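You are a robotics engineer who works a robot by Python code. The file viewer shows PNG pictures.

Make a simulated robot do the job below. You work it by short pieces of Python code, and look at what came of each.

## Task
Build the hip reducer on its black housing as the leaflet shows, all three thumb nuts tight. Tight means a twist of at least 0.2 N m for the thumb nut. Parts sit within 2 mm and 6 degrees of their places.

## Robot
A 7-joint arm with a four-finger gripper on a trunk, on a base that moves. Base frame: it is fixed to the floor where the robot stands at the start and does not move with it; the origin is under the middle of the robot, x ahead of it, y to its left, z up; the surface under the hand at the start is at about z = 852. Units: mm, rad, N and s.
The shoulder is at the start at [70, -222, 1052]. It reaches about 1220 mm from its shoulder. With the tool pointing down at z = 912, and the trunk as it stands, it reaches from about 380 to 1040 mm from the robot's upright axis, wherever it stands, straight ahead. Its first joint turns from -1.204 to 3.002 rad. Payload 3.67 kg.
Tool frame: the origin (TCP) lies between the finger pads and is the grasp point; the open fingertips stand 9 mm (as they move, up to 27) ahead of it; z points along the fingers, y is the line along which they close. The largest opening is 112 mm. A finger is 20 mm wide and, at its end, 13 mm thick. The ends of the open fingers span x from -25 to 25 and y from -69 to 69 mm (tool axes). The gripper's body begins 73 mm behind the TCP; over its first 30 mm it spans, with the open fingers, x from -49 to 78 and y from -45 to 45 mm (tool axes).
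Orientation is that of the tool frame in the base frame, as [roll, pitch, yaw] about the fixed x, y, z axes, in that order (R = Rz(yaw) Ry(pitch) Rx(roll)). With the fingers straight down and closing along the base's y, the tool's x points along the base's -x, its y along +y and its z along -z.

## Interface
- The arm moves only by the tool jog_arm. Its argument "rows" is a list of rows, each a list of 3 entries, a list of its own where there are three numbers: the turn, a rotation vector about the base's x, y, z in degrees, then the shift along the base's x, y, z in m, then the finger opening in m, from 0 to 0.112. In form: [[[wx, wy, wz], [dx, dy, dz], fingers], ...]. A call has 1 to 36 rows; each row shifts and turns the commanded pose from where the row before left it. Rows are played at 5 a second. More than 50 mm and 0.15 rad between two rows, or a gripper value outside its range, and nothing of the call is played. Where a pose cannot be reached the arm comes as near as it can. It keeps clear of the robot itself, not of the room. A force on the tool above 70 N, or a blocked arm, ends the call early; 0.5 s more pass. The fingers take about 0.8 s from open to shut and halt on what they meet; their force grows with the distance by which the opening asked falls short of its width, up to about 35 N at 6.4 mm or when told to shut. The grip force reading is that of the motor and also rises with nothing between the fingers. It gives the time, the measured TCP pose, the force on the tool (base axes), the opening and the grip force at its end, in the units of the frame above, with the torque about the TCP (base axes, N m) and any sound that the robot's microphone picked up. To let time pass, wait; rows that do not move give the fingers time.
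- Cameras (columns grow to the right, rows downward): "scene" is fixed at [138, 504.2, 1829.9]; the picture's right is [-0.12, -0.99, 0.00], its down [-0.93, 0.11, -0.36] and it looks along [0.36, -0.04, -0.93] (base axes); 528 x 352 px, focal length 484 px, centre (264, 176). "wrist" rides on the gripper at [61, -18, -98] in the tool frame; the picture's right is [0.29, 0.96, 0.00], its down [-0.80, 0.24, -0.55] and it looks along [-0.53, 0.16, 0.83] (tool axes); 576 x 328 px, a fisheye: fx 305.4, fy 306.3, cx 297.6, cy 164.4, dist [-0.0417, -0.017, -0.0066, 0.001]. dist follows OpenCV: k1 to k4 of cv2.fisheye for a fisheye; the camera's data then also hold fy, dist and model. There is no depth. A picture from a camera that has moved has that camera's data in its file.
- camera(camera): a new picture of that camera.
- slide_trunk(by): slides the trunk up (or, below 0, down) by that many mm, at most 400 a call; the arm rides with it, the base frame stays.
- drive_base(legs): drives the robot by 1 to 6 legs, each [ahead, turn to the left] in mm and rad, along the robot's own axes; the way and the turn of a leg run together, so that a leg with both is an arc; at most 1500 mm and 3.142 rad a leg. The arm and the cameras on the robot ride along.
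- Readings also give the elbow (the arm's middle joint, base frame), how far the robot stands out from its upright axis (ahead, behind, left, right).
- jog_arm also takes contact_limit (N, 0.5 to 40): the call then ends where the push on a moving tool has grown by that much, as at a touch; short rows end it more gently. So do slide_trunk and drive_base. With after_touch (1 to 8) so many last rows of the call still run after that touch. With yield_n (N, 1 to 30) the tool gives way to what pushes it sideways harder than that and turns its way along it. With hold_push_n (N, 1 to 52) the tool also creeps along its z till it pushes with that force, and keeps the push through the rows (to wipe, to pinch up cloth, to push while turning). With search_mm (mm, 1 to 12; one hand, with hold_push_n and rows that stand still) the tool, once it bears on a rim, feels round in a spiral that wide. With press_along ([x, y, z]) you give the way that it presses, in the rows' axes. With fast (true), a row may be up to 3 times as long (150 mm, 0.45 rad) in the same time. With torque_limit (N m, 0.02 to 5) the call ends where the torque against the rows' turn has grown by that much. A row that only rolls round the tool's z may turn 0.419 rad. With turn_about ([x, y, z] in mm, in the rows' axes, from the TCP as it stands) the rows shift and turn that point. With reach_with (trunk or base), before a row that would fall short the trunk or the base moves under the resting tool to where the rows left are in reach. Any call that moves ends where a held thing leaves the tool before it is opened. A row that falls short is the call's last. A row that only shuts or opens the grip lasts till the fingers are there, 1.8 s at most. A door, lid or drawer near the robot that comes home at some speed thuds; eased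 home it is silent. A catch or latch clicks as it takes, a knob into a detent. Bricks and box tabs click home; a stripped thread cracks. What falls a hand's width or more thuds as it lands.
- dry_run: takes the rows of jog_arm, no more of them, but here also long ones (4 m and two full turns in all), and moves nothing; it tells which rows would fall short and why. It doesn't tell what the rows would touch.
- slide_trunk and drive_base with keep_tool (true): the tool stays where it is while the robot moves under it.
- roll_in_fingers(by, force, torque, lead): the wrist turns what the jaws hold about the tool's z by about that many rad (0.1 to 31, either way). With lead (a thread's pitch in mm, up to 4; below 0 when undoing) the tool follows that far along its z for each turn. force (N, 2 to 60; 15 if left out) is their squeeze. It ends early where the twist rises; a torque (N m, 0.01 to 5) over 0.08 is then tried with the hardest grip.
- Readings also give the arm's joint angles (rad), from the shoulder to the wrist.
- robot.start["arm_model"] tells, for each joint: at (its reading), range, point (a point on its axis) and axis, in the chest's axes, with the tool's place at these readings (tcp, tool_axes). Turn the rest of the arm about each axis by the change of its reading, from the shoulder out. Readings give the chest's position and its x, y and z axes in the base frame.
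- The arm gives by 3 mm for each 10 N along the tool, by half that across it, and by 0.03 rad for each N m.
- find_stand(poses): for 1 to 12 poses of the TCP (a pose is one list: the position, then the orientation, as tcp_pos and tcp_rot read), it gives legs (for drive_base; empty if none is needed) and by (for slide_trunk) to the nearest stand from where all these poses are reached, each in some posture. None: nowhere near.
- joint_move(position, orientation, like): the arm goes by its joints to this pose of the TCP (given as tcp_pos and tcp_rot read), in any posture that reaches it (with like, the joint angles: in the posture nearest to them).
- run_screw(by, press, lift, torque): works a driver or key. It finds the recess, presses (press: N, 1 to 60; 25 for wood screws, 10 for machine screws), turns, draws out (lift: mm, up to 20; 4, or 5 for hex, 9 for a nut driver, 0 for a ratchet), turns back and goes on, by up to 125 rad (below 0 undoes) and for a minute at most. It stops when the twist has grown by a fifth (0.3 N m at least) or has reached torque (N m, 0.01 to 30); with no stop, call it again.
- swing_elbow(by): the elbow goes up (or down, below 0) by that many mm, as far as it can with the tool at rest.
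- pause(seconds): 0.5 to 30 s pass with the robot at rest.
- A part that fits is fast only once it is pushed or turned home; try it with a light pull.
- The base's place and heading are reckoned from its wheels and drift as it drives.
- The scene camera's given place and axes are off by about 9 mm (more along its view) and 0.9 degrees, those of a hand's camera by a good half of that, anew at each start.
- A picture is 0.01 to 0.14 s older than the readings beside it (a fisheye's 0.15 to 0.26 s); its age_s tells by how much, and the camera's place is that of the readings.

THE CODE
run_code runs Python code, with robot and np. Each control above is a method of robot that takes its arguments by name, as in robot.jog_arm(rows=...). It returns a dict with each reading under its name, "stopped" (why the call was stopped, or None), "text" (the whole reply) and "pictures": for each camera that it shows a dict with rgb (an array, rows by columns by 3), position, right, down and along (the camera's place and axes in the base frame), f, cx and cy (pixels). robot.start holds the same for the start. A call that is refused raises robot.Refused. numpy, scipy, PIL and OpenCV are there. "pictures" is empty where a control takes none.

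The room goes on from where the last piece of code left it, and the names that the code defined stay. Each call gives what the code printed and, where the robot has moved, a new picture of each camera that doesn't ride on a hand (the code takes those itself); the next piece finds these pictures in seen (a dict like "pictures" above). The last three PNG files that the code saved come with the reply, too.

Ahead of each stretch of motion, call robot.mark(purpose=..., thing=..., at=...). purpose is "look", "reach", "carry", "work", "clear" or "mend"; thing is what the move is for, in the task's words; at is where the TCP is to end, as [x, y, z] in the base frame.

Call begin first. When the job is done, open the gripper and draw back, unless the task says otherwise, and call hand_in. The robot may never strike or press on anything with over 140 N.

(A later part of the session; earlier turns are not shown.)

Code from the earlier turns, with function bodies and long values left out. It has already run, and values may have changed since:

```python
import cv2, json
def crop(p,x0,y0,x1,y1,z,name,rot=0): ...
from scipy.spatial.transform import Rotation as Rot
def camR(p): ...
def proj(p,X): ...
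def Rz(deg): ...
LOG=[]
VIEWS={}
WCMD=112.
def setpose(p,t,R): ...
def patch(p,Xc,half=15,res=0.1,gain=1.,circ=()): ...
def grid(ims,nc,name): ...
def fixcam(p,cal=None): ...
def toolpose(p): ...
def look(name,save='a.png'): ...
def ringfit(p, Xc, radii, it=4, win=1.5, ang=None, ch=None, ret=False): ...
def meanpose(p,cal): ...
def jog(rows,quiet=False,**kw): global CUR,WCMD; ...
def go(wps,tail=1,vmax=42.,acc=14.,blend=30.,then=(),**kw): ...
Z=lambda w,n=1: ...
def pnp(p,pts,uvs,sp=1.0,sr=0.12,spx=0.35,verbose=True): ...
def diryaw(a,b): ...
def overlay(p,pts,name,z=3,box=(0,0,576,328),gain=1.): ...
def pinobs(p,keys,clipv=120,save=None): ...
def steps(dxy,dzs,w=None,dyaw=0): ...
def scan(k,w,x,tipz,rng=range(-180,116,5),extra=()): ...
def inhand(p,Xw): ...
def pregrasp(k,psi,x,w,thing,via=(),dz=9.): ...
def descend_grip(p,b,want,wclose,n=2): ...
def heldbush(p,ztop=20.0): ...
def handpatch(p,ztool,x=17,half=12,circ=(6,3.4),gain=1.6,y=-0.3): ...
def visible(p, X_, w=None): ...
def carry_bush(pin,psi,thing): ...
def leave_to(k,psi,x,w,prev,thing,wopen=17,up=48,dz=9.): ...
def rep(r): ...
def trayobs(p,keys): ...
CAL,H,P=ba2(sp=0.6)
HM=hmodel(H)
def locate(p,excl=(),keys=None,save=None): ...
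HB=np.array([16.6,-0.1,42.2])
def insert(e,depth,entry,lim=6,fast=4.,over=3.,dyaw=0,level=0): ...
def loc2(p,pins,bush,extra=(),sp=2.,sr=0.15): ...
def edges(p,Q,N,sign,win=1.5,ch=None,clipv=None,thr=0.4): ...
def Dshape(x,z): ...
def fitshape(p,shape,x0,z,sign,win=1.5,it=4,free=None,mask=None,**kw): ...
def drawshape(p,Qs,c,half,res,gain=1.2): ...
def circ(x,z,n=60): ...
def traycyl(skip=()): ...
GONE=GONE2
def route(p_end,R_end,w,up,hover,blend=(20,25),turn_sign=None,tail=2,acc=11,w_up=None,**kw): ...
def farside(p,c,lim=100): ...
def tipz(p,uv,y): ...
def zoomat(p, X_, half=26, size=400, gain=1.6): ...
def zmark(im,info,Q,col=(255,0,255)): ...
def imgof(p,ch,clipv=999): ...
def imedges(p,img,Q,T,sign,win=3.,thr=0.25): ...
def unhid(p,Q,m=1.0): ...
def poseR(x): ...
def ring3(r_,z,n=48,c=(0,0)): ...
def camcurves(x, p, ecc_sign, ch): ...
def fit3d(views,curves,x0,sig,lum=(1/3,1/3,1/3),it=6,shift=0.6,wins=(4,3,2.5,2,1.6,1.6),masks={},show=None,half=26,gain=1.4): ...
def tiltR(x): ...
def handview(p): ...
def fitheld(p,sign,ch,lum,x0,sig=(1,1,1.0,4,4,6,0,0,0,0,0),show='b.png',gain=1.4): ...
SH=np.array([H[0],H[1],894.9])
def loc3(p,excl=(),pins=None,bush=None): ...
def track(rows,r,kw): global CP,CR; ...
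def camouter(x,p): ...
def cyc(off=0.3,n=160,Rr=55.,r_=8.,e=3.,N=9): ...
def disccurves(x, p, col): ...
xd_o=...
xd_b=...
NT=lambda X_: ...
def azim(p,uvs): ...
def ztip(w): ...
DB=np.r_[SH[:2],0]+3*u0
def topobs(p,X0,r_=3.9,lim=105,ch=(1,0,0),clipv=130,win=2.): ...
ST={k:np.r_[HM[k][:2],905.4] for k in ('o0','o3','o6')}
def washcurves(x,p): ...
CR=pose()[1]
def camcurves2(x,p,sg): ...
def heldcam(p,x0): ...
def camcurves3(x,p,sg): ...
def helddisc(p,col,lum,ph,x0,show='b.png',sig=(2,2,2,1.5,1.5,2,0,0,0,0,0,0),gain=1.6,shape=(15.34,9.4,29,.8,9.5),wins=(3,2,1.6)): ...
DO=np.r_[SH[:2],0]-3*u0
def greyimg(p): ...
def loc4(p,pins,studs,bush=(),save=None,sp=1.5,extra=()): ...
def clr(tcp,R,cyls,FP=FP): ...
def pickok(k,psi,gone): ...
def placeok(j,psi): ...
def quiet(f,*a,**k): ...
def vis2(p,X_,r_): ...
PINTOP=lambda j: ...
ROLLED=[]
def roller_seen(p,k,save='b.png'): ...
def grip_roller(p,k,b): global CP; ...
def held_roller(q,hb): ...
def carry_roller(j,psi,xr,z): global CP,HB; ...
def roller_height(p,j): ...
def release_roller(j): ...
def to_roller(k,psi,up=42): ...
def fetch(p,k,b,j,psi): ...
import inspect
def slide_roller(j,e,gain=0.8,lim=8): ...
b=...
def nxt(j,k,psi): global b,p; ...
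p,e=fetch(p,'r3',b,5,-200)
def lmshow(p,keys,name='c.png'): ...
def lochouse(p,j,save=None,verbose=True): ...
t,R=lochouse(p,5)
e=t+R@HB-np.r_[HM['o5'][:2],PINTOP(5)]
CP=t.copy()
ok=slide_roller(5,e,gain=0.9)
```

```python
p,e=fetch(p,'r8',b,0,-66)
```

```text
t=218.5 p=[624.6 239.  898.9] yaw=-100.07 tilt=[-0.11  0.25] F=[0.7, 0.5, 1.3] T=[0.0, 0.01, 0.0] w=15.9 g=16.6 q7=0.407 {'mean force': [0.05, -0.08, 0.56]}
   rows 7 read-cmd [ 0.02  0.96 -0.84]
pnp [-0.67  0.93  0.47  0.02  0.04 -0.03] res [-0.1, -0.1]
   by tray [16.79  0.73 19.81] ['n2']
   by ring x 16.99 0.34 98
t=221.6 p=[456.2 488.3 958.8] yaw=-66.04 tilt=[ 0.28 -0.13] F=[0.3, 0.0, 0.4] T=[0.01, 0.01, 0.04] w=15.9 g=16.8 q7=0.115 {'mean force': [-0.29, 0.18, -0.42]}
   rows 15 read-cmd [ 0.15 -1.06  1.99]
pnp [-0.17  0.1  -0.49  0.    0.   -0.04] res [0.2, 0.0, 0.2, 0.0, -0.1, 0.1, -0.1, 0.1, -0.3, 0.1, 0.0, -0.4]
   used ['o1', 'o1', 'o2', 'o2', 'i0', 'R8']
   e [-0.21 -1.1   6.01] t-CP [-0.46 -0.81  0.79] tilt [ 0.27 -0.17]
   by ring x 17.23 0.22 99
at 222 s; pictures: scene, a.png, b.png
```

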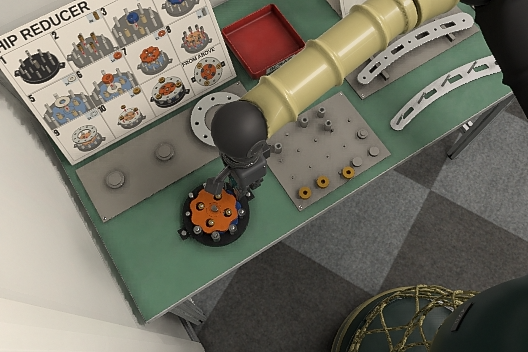

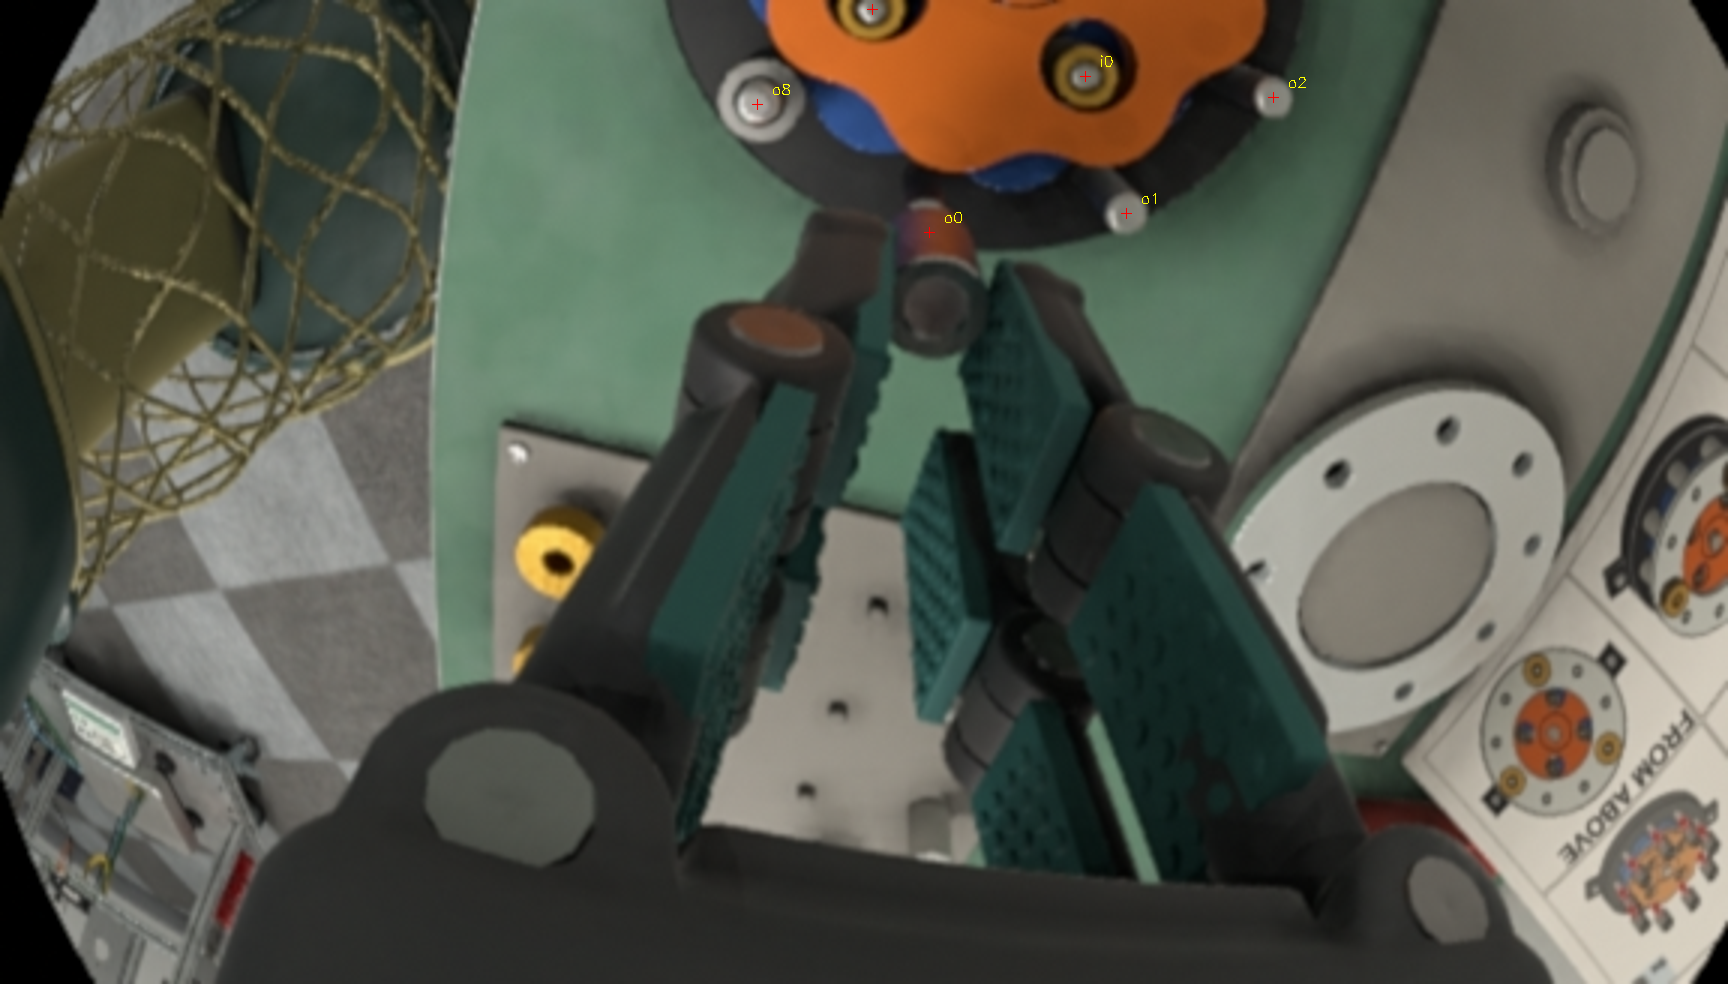

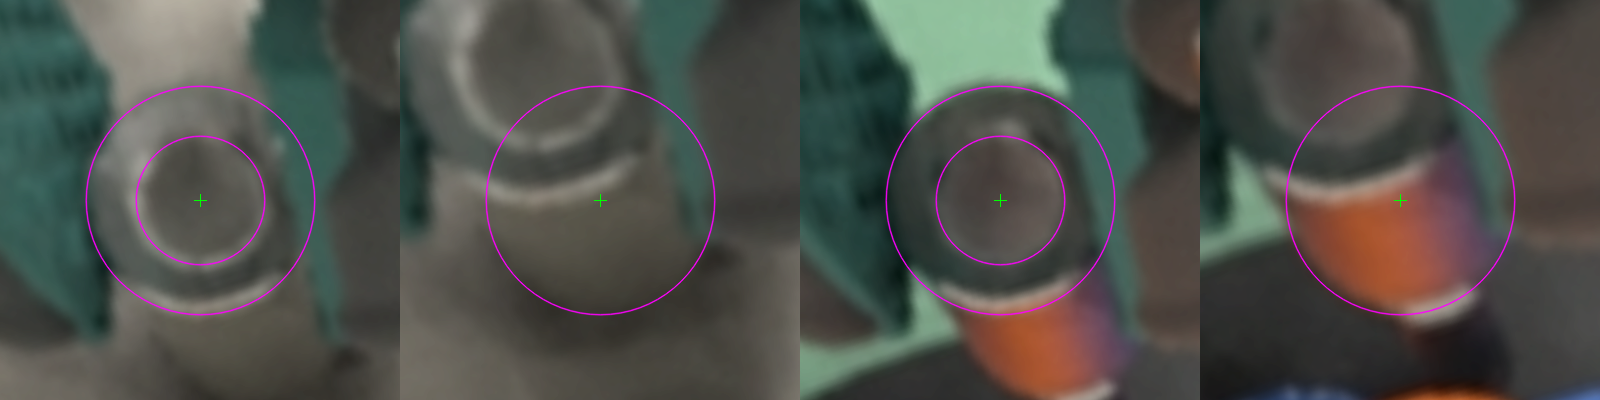

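```python
print([(a,round(pickok('r5',a,GONE),1)) for a in range(-110,30,10)], [(a,round(placeok(1,a),1)) for a in (-60,-50,-40,-26)])
ok=slide_roller(0,e,gain=0.7); print(ok)
if not ok: q=look('h0_b')
```

```text
[(-110, np.float64(4.5)), (-100, np.float64(2.3)), (-90, np.float64(2.5)), (-80, np.float64(3.3)), (-70, np.float64(3.0)), (-60, np.float64(1.8)), (-50, np.float64(0.5)), (-40, np.float64(-3.9)), (-30, np.float64(-7.0)), (-20, np.float64(-7.0)), (-10, np.float64(-7.0)), (0, -5), (10, -5), (20, -5)] [(-60, np.float64(4.5)), (-50, np.float64(5.5)), (-40, np.float64(5.4)), (-26, np.float64(4.3))]
t=225.3 p=[456.3 488.7 920.7] yaw=-65.81 tilt=[0.01 0.19] F=[-2.2, -0.6, 1.1] T=[-0.01, 0.01, 0.04] w=15.9 g=17.2 q7=0.126 {'stopped': 'stopped in row 15: the force on the tool changed by as much as was asked'}
   rows 15 read-cmd [ 0.55 -0.46  3.7 ]
   travel 37.2 of 40.9
True
at 225 s; pictures: scene
```

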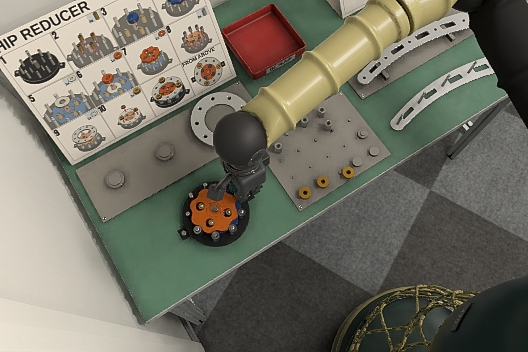

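```python
q=look('h0_b'); t,R=lochouse(q,0); print(t, t+R@HB-np.r_[HM['o0'][:2],0], CP, LOG[-1][2]['text'])
```

```text
pnp [ 0.1   0.62 -0.53  0.02 -0.02 -0.07] res [-0.0, 0.2, -0.0, 0.2, 0.1, 0.0, 0.1, 0.0, -0.4, 0.0, 0.2, -0.6]
   used ['o1', 'o1', 'o2', 'o2', 'i0', 'R8']
[456.13 489.25 920.05] [  0.08   0.03 874.78] [456.03 488.93 920.7 ] t: 225.3
tcp_pos: [456.3, 488.7, 920.7]
tcp_rot: [3.14, -0.003, 1.993]
force: [-2.2, -0.6, 1.1]
torque: [-0.01, 0.01, 0.04]
width: 15.9
grasp_force: 17.2
joint angles: [1.888, 0.457, 1.372, 1.859, 1.827, 1.436, 0.126]
elbow: [675.0, 62.4, 1194.0]
joints allow a turn about the tool's z of: [3.491, -3.142]
trunk travel left (down, up): [-499.0, 341.0]
robot x, y, heading: [-1.8, -0.9, 0.763]
stands out: [718.0, 280.0, 300.0, 499.0]
chest position: [0.6, 0.2, 1050.9]
chest axes: [[0.7236, 0.6903, 0.0], [-0.6903, 0.7236, 0.0002], [0.0001, -0.0001, 1.0]]
stopped in row 15: the force on the tool changed by as much as was asked; the commanded pose now lies on the row's line, as far along as the tool got
at 225 s; pictures: a.png
```

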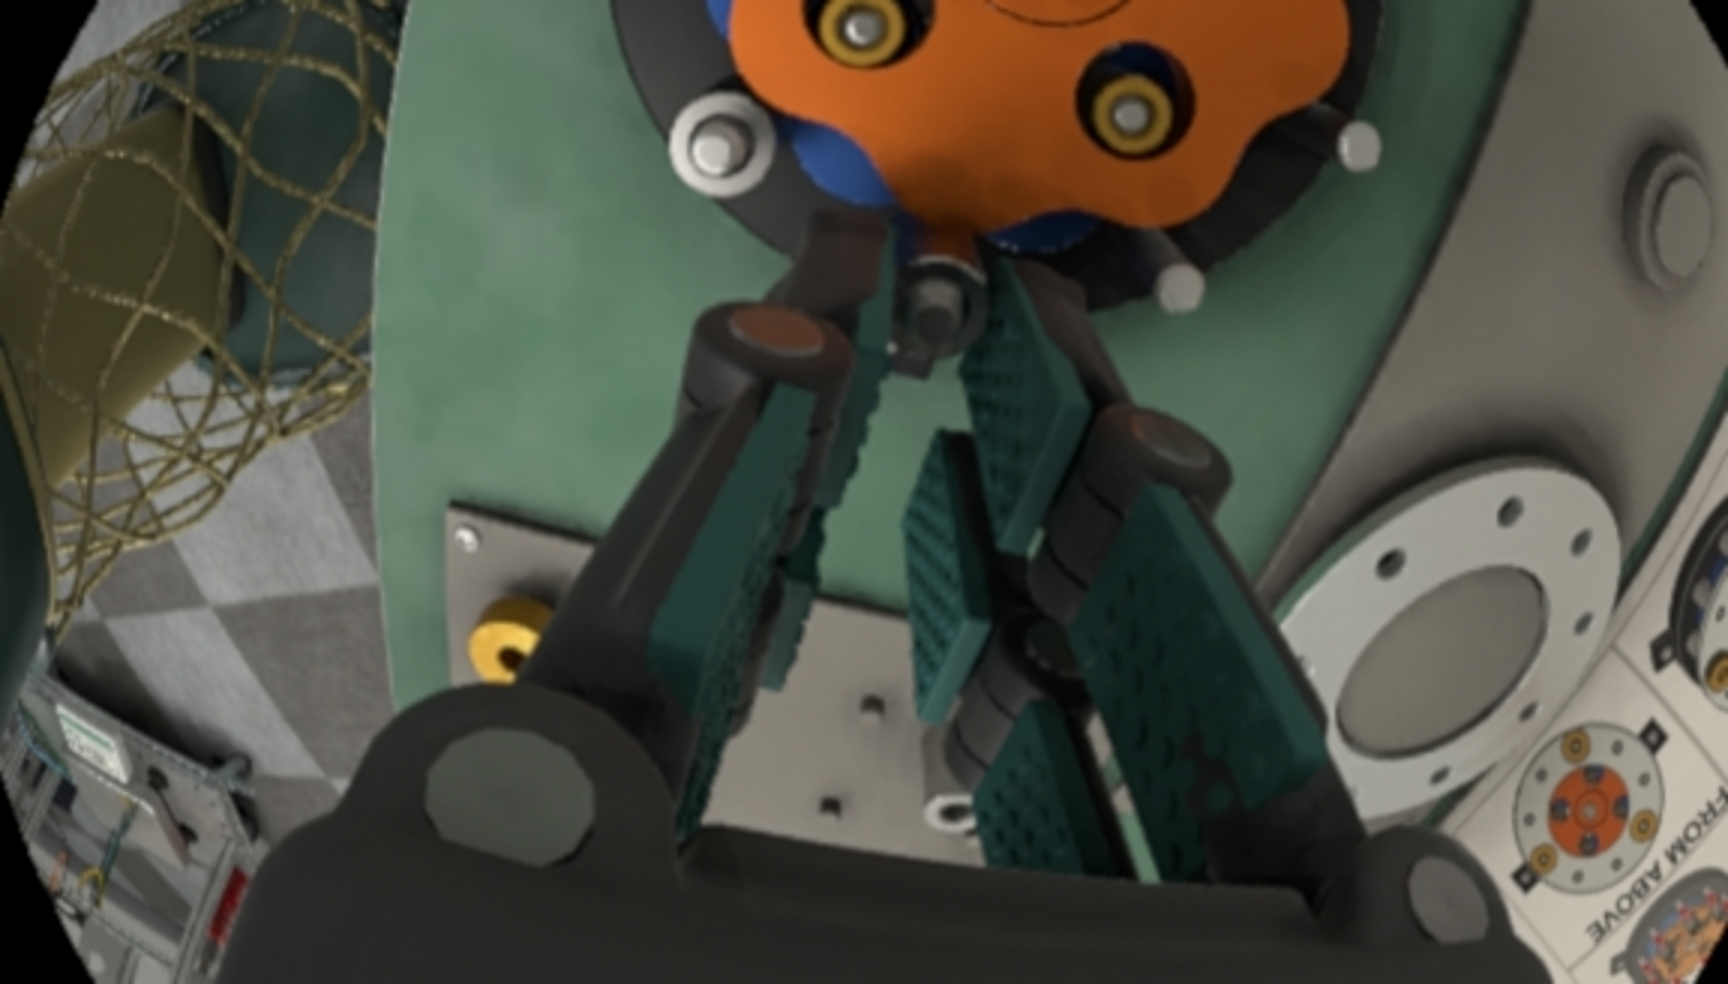

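```python
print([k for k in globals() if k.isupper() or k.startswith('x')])
ims=[]
for n in ('hbd5','hwa3','hoc7','hod2','h8_','h0_'):
    v=VIEWS[n]; im=patch(v,np.r_[SH[:2],875.5],68,0.17,1.6)
    for j in range(9):
        c=(SH[:2]-HM['o%d'%j][:2])/0.17+400
        cv2.circle(im,(int(c[1]*16),int(c[0]*16)),int(8/0.17*16),(255,0,255),1,cv2.LINE_AA,4); cv2.putText(im,str(j),(int(c[1]),int(c[0])),0,0.7,(255,255,0),2)
    ims.append(im[:800,:800])
grid(ims[:2]+ims[4:],2,'b.png')
```

```text
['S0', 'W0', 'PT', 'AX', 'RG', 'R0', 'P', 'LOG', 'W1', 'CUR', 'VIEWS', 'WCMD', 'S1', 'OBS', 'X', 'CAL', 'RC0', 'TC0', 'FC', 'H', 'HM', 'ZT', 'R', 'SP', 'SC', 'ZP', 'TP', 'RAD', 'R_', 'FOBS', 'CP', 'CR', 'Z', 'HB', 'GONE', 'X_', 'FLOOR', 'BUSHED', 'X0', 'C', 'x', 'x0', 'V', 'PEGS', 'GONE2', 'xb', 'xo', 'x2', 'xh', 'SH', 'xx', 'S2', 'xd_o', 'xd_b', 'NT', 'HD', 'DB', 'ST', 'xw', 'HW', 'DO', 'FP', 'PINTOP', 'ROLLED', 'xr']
at 225 s; pictures: b.png
```

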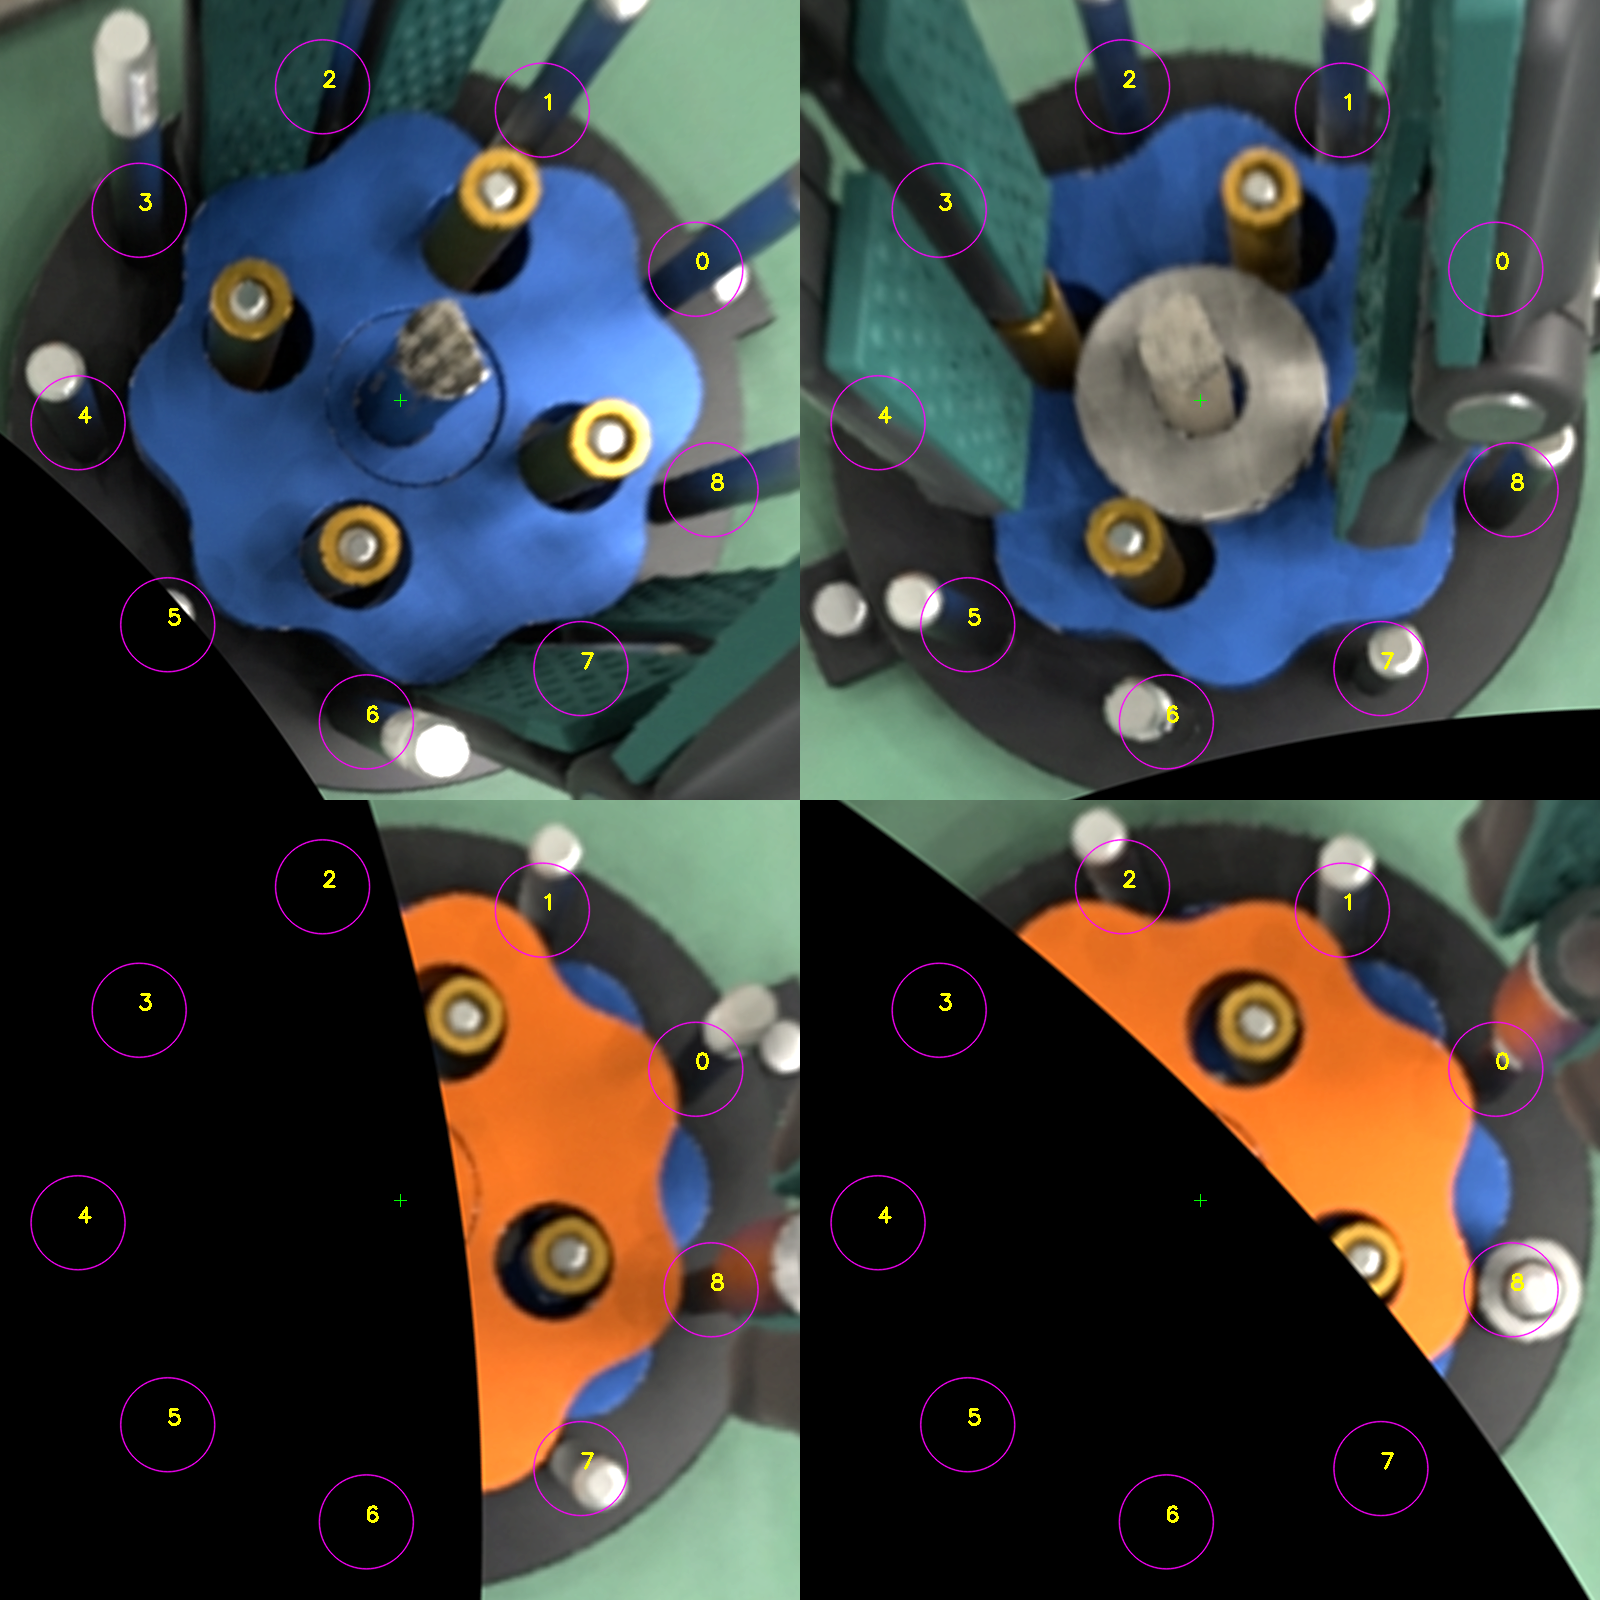

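```python
print([(a,round(pickok('r4',a,GONE),1)) for a in range(-110,60,10)])
print([(a,round(pickok('r2',a,GONE),1)) for a in range(-110,60,10)])
z,im=release_roller(0); grid([im],1,'c.png'); crop(VIEWS['rel0'],0,0,576,328,2,'a.png')
```

```text
[(-110, np.float64(-1.6)), (-100, np.float64(0.7)), (-90, np.float64(2.5)), (-80, np.float64(3.3)), (-70, np.float64(3.1)), (-60, np.float64(2.0)), (-50, np.float64(3.0)), (-40, np.float64(6.0)), (-30, np.float64(10.0)), (-20, np.float64(13.7)), (-10, np.float64(14.3)), (0, np.float64(12.7)), (10, np.float64(12.7)), (20, np.float64(13.7)), (30, np.float64(13.5)), (40, np.float64(11.9)), (50, np.float64(9.0))]
[(-110, -5), (-100, -5), (-90, np.float64(-7.0)), (-80, -5), (-70, -5), (-60, -5), (-50, np.float64(-6.0)), (-40, np.float64(-6.6)), (-30, np.float64(-4.8)), (-20, np.float64(1.2)), (-10, np.float64(6.2)), (0, np.float64(10.3)), (10, np.float64(12.5)), (20, np.float64(13.7)), (30, np.float64(13.5)), (40, np.float64(12.5)), (50, np.float64(13.0))]
   roller top 899.75
at 226 s; pictures: scene, c.png, a.png
```

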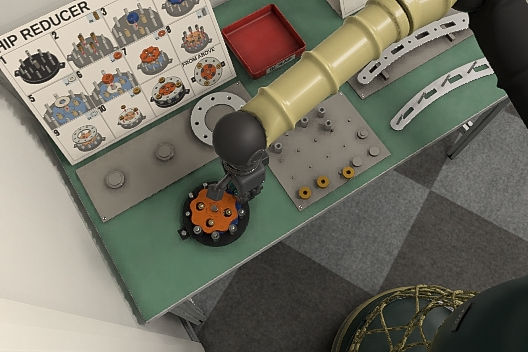

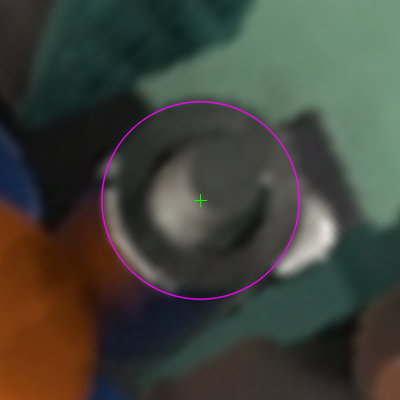

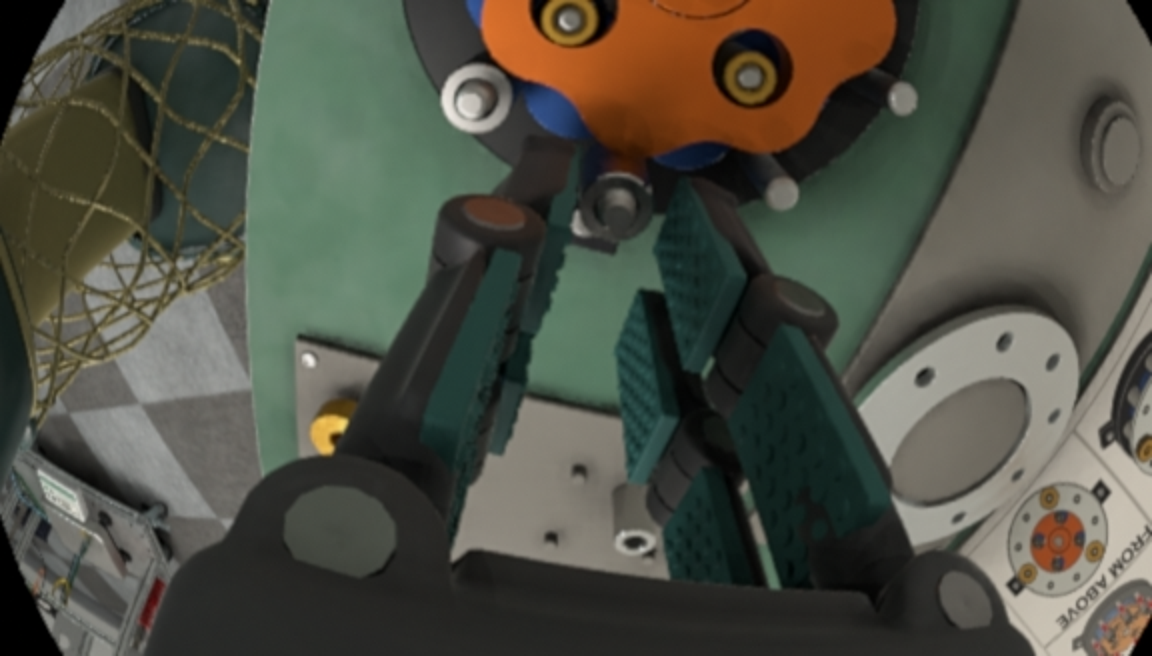

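```python
q=look('rel0b',None); t,R=lochouse(q,0); print(t); z,im=roller_height(q,0); print(z)
crop(q,220,0,420,150,8,'a.png'); print(DB, DO, xd_b, xd_o)
```

```text
pnp [ 0.38 -0.67  0.49  0.   -0.03 -0.08] res [-0.1, 0.2, -0.1, 0.2, 0.1, -0.0, 0.1, -0.0, -0.2, 0.3, 0.1, -0.6]
   used ['o1', 'o1', 'o2', 'o2', 'i0', 'R8']
[456.79 490.17 919.58]
899.75
[427.87 552.16   0.  ] [425.43 557.64   0.  ] [531.44 759.7  871.92   0.37  -0.46 -21.02  14.97   9.07  28.78   1.     9.34  -0.18] [579.6  651.3  872.3    0.19  -0.12 -20.98  14.88   8.98  28.72   0.88   9.57  22.31]
at 226 s; pictures: a.png
```

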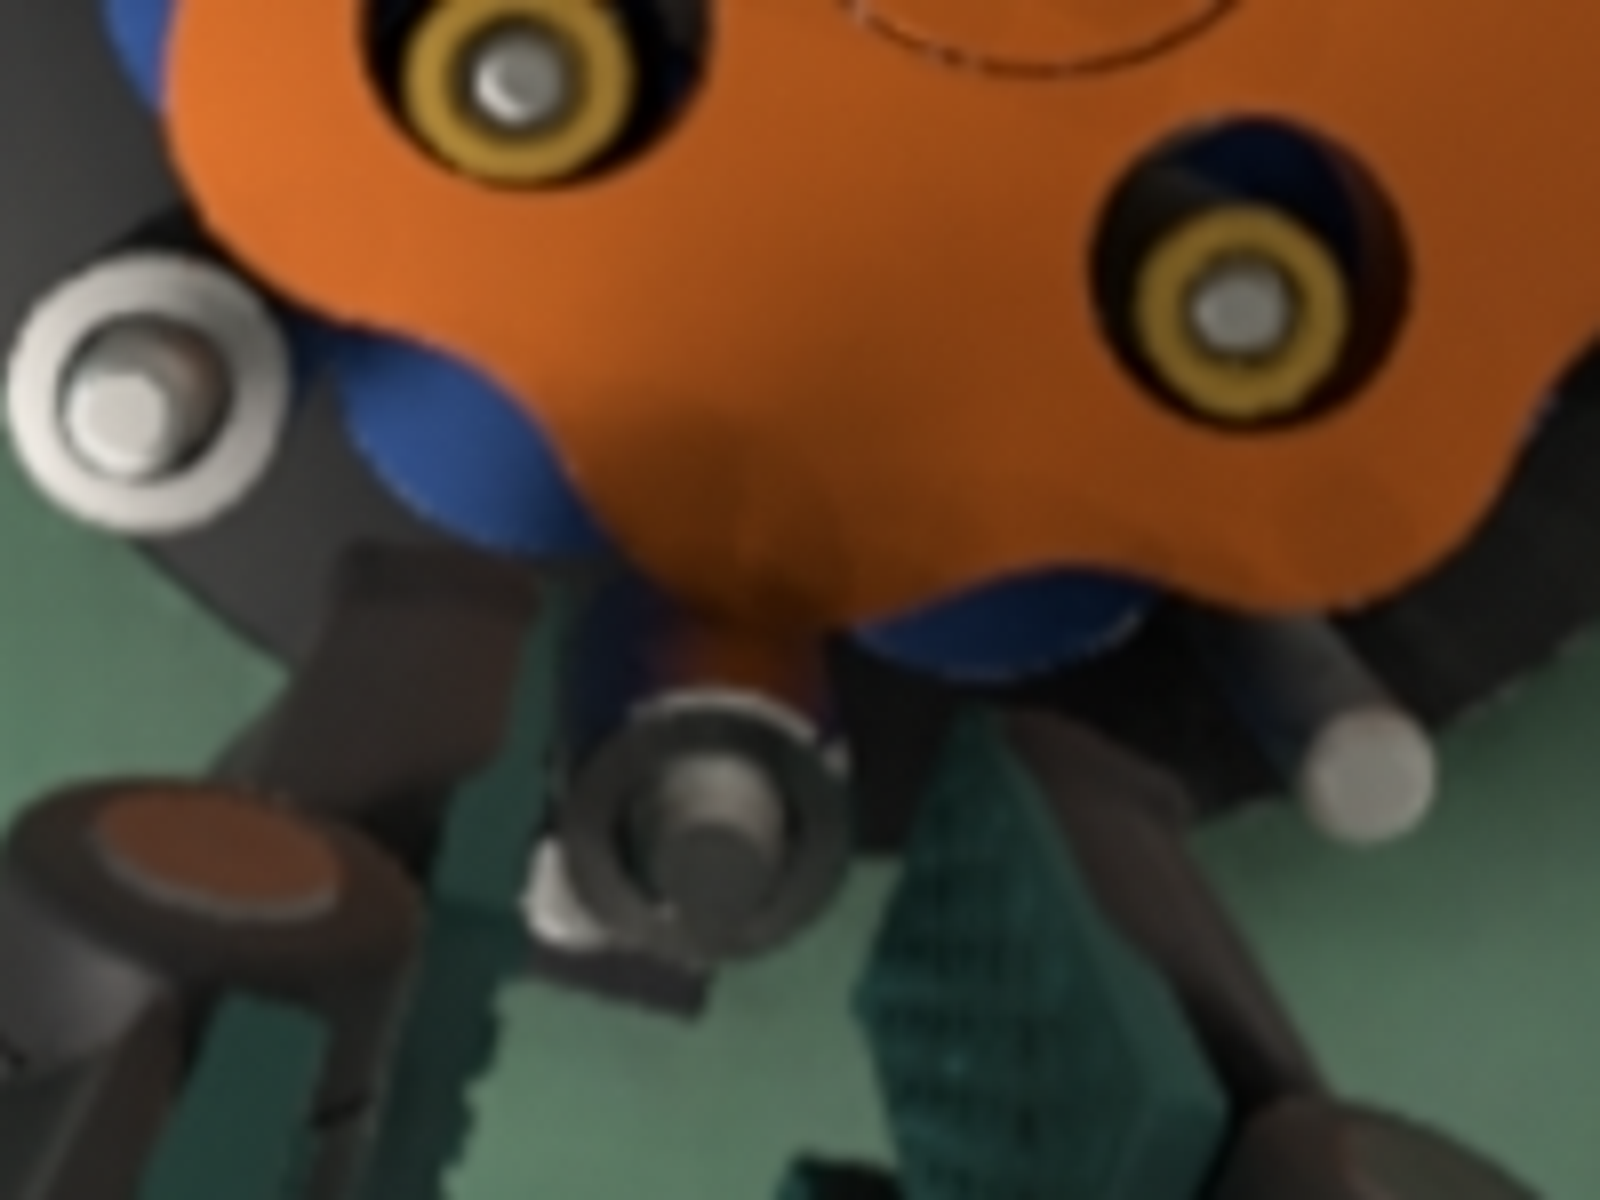

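```python
from matplotlib.path import Path
```

```text
Traceback (most recent call last):
  File "code119", line 1, in <module>
    from matplotlib.path import Path
ModuleNotFoundError: No module named 'matplotlib'
at 226 s; pictures: none, as the robot has not moved
```

```python
RS=list(ROLLED)
for n,j,rl in (('h8_',8,[]),('h7_',7,[8]),('h6_',6,[8,7]),('h5_',5,[8,7,6]),('h0_',0,[8,7,6,5])):
    ROLLED[:]=rl; quiet(lochouse,VIEWS[n],j)
ROLLED[:]=RS
def inside(Q2,poly):
    c=poly.astype(np.float32).reshape(-1,1,2); return np.array([cv2.pointPolygonTest(c,(float(a),float(b_)),True) for a,b_ in Q2])
def ocurves(x,p): 
    o=disccurves(x,p,'orange'); return [o[0]]+o[2:]
th0=H[2]
for nm in (['h8_','h7_','h6_','h5_'],['h0_','rel0b']):
    xo_=fit3d([VIEWS[n] for n in nm],ocurves,[DO[0],DO[1],888.3,0,0,-21,14.9,9,28.8,0.9,9.5,22.4],[2,2,0.3,0,0,3,0.2,0.2,0,0.3,0,3],shift=0.3,show='b.png',half=60)
print(xo_[:2]-SH[:2])
```

```text
fit [425.48 557.66 889.53   0.     0.   -21.1   15.5    9.25  28.8   -0.11   9.5   22.77] med 0.31 n 524 shift [ 0.02  0.48 -0.02  0.17 -0.12  0.25 -0.65 -0.38]
fit [425.83 557.46 889.42   0.     0.   -22.54  15.37   9.26  28.8    0.01   9.5   22.79] med 0.31 n 233 shift [ 0.2   0.23  0.01 -0.09]
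[-0.82  2.56]
at 226 s; pictures: b.png
```

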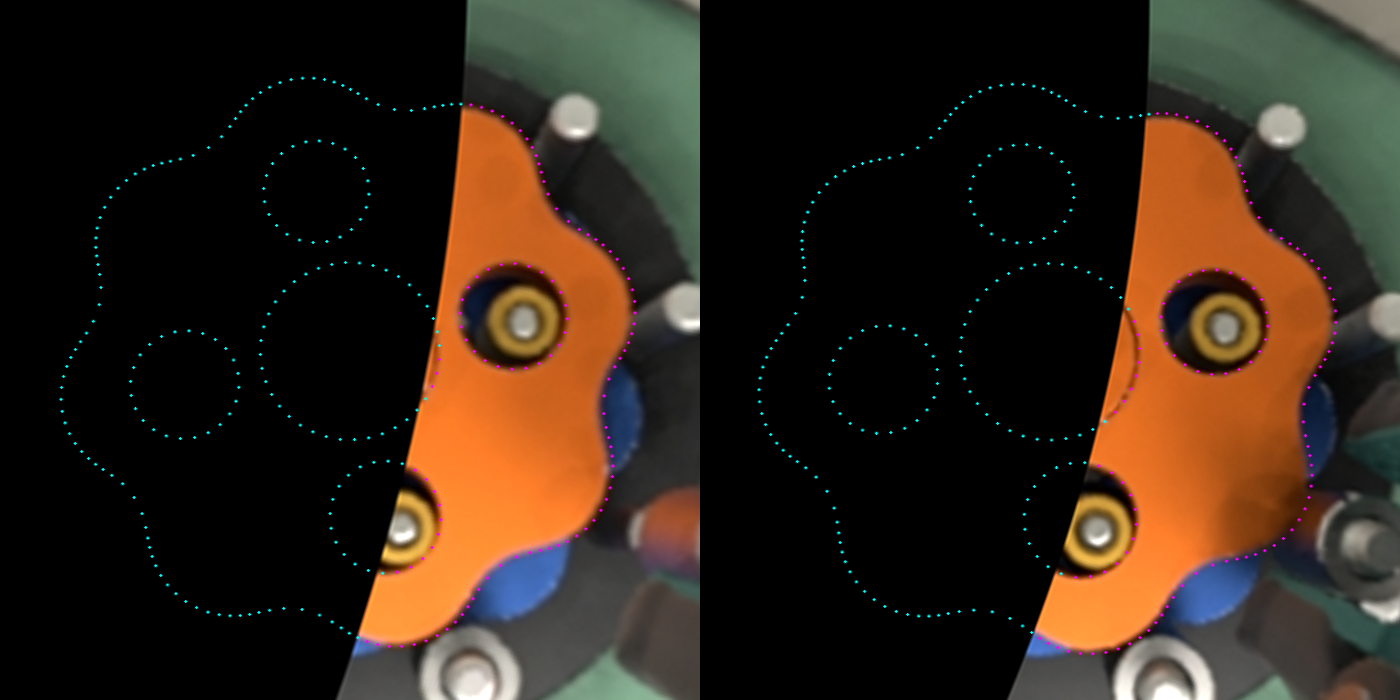

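```python
def drawon(im,c0,half,res,Q,col):
    for q_ in Q:
        u=(c0[:2]+half-q_[:2])/res; cv2.circle(im,(int(u[1]*16),int(u[0]*16)),16,col,-1,cv2.LINE_AA,4)
ims=[]; c0=np.array([440,515,874.6])
Qb=cyc(1.0,240)[0]@Rz(-21.05).T+DB
for n in ('hbd5','h8_','h7_','h6_','h0_','rel0b'):
    im=patch(VIEWS[n],c0,32,0.12,1.8)[:530,:530].copy(); drawon(im,c0,32,0.12,Qb,(255,255,0))
    for j in (0,1,8): drawon(im,c0,32,0.12,ring3(8,0,40)[0]+HM['o%d'%j],(255,0,255))
    ims.append(im)
grid(ims,3,'b.png')
```

```text
at 226 s; pictures: b.png
```

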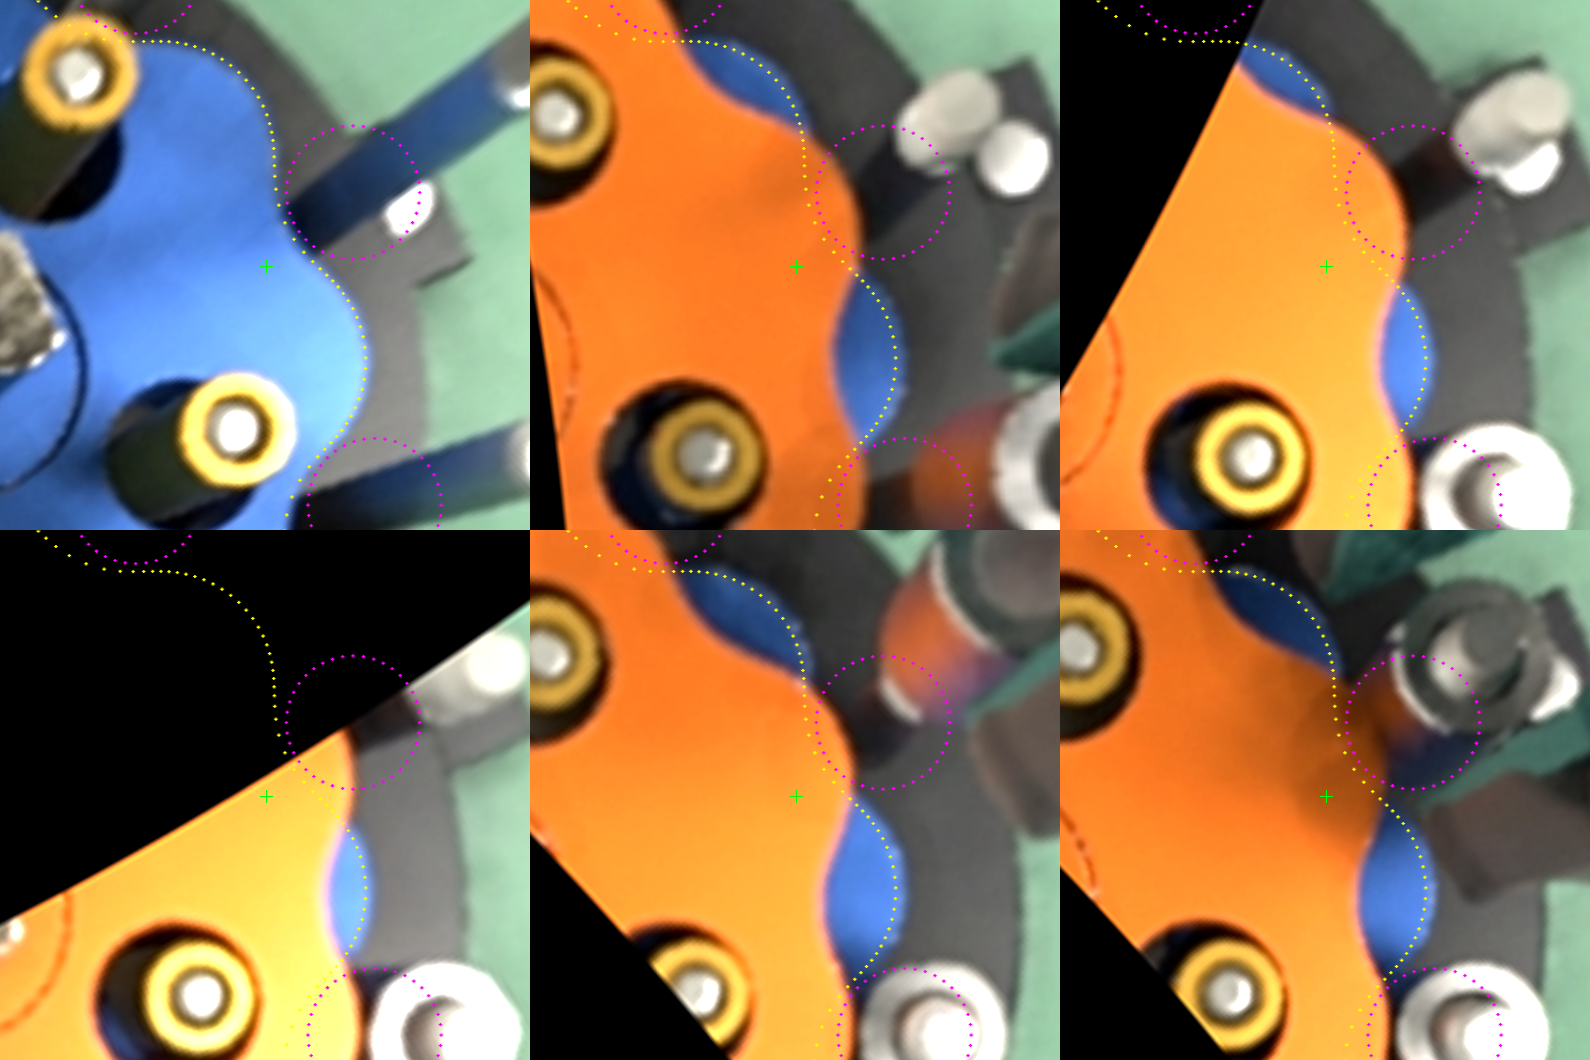

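```python
robot.mark(purpose='mend',thing='grey roller',at=[456.4,488.4,916.8])
jog(Z(11.5,2))
r=jog(steps([0.3,-0.95],[0.1,0.6,0.8,1.0,1.0])+Z(WCMD,1),contact_limit=14)
q=look('h0_c',None); t,R=lochouse(q,0); print(t,roller_height(q,0)[0]); crop(q,220,0,420,150,6,'a.png')
```

```text
t=226.9 p=[456.1 489.6 918.9] yaw=-65.69 tilt=[-0.22  0.28] F=[-1.3, -1.3, 1.0] T=[-0.08, 0.03, 0.07] w=16.0 g=16.5 q7=0.12 {'mean force': [-1.11, -0.96, 0.4]}
   rows 2 read-cmd [ 0.    0.46 -1.59]
t=228.3 p=[457.4 489.3 920.7] yaw=-65.75 tilt=[-0.45  0.49] F=[-3.8, 0.0, 7.3] T=[0.14, 0.14, 0.03] w=16.0 g=16.0 q7=0.119 
   rows 6 read-cmd [1.   1.04 3.95]
pnp [-0.45 -0.71 -0.7   0.   -0.01 -0.08] res [-0.1, 0.3, -0.1, 0.3, 0.0, -0.0, 0.0, -0.0, -0.2, -0.0, 0.3, -0.7]
   used ['o1', 'o1', 'o2', 'o2', 'i0', 'R8']
[456.37 488.81 919.45] 899.75
at 228 s; pictures: scene, a.png
```

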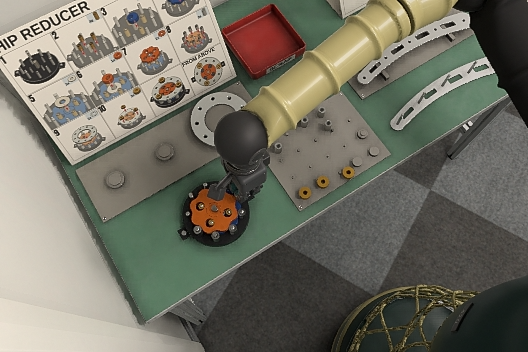

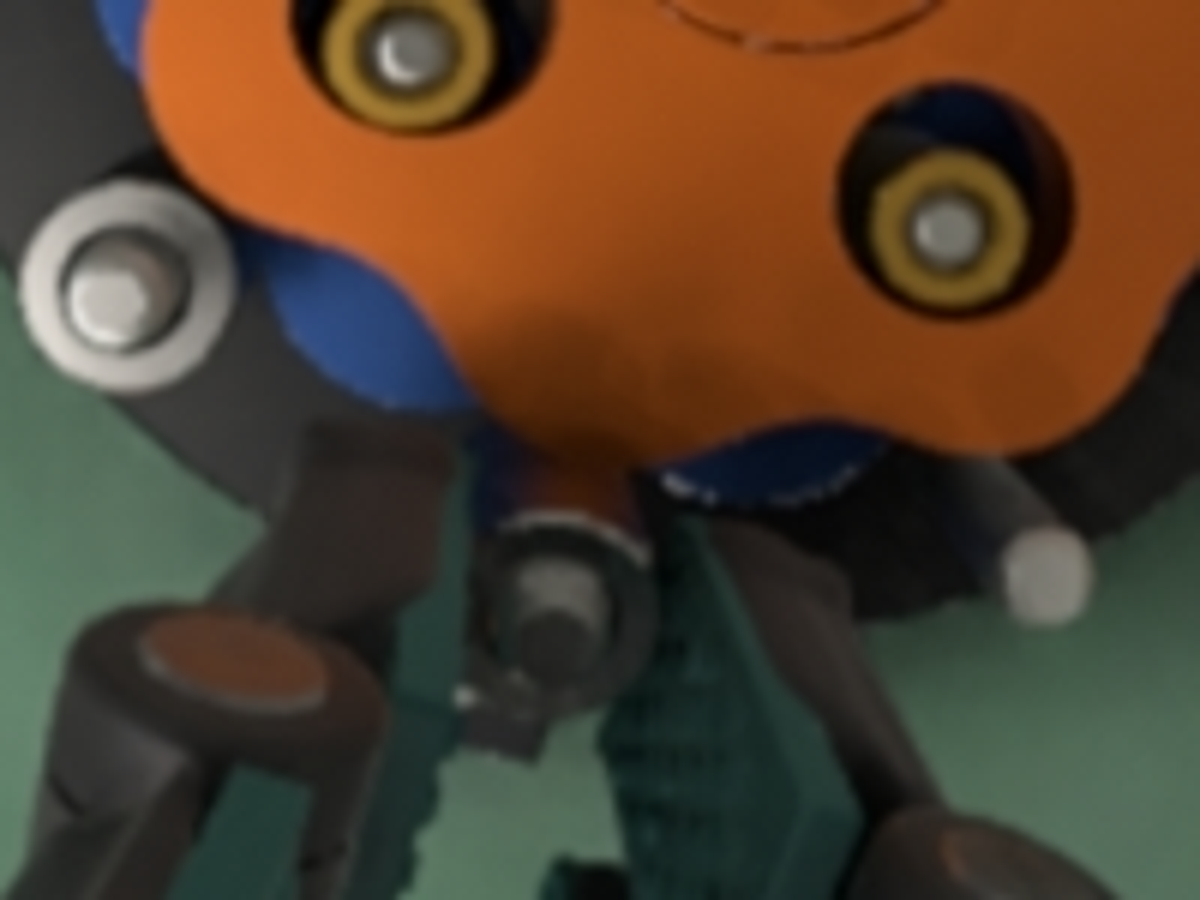

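```python
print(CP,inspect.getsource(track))
om=np.array([-1.96,-0.4,0]); G=CR@np.array([17,0,23.]); sh=(Rot.from_rotvec(np.radians(om)).as_matrix()-np.eye(3))@(-G); print(sh)
w=WCMD/1000
robot.mark(purpose='mend',thing='grey roller',at=[455.8,488.7,917])
rows=[[[0,0,0],[-0.0006,-0.0002,0.0036],w],[om.tolist(),((sh+[0,-0.4,0])/1000).tolist(),w]]
r=jog(rows+Z(WCMD,1))
q=look('h0_d',None); t,R=lochouse(q,0); print(t); crop(q,220,0,420,150,6,'a.png')
```

```text
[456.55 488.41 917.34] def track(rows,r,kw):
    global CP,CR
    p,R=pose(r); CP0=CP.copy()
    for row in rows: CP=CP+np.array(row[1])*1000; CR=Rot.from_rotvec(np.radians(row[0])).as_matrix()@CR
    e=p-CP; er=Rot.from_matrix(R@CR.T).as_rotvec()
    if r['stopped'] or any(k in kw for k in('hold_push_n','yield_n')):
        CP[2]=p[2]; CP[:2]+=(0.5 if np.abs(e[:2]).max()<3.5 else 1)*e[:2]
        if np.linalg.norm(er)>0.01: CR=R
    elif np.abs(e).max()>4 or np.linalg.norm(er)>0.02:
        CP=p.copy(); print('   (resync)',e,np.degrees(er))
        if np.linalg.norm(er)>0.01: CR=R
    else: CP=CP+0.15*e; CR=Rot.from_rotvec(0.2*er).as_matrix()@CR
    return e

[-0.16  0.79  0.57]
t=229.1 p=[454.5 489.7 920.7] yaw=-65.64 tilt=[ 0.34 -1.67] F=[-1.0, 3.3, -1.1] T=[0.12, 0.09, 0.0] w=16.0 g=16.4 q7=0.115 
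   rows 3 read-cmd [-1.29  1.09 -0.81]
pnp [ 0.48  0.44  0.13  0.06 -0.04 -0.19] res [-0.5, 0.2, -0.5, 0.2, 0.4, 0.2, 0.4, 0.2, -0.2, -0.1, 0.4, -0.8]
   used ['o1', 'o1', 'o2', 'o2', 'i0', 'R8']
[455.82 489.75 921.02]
at 229 s; pictures: scene, a.png
```

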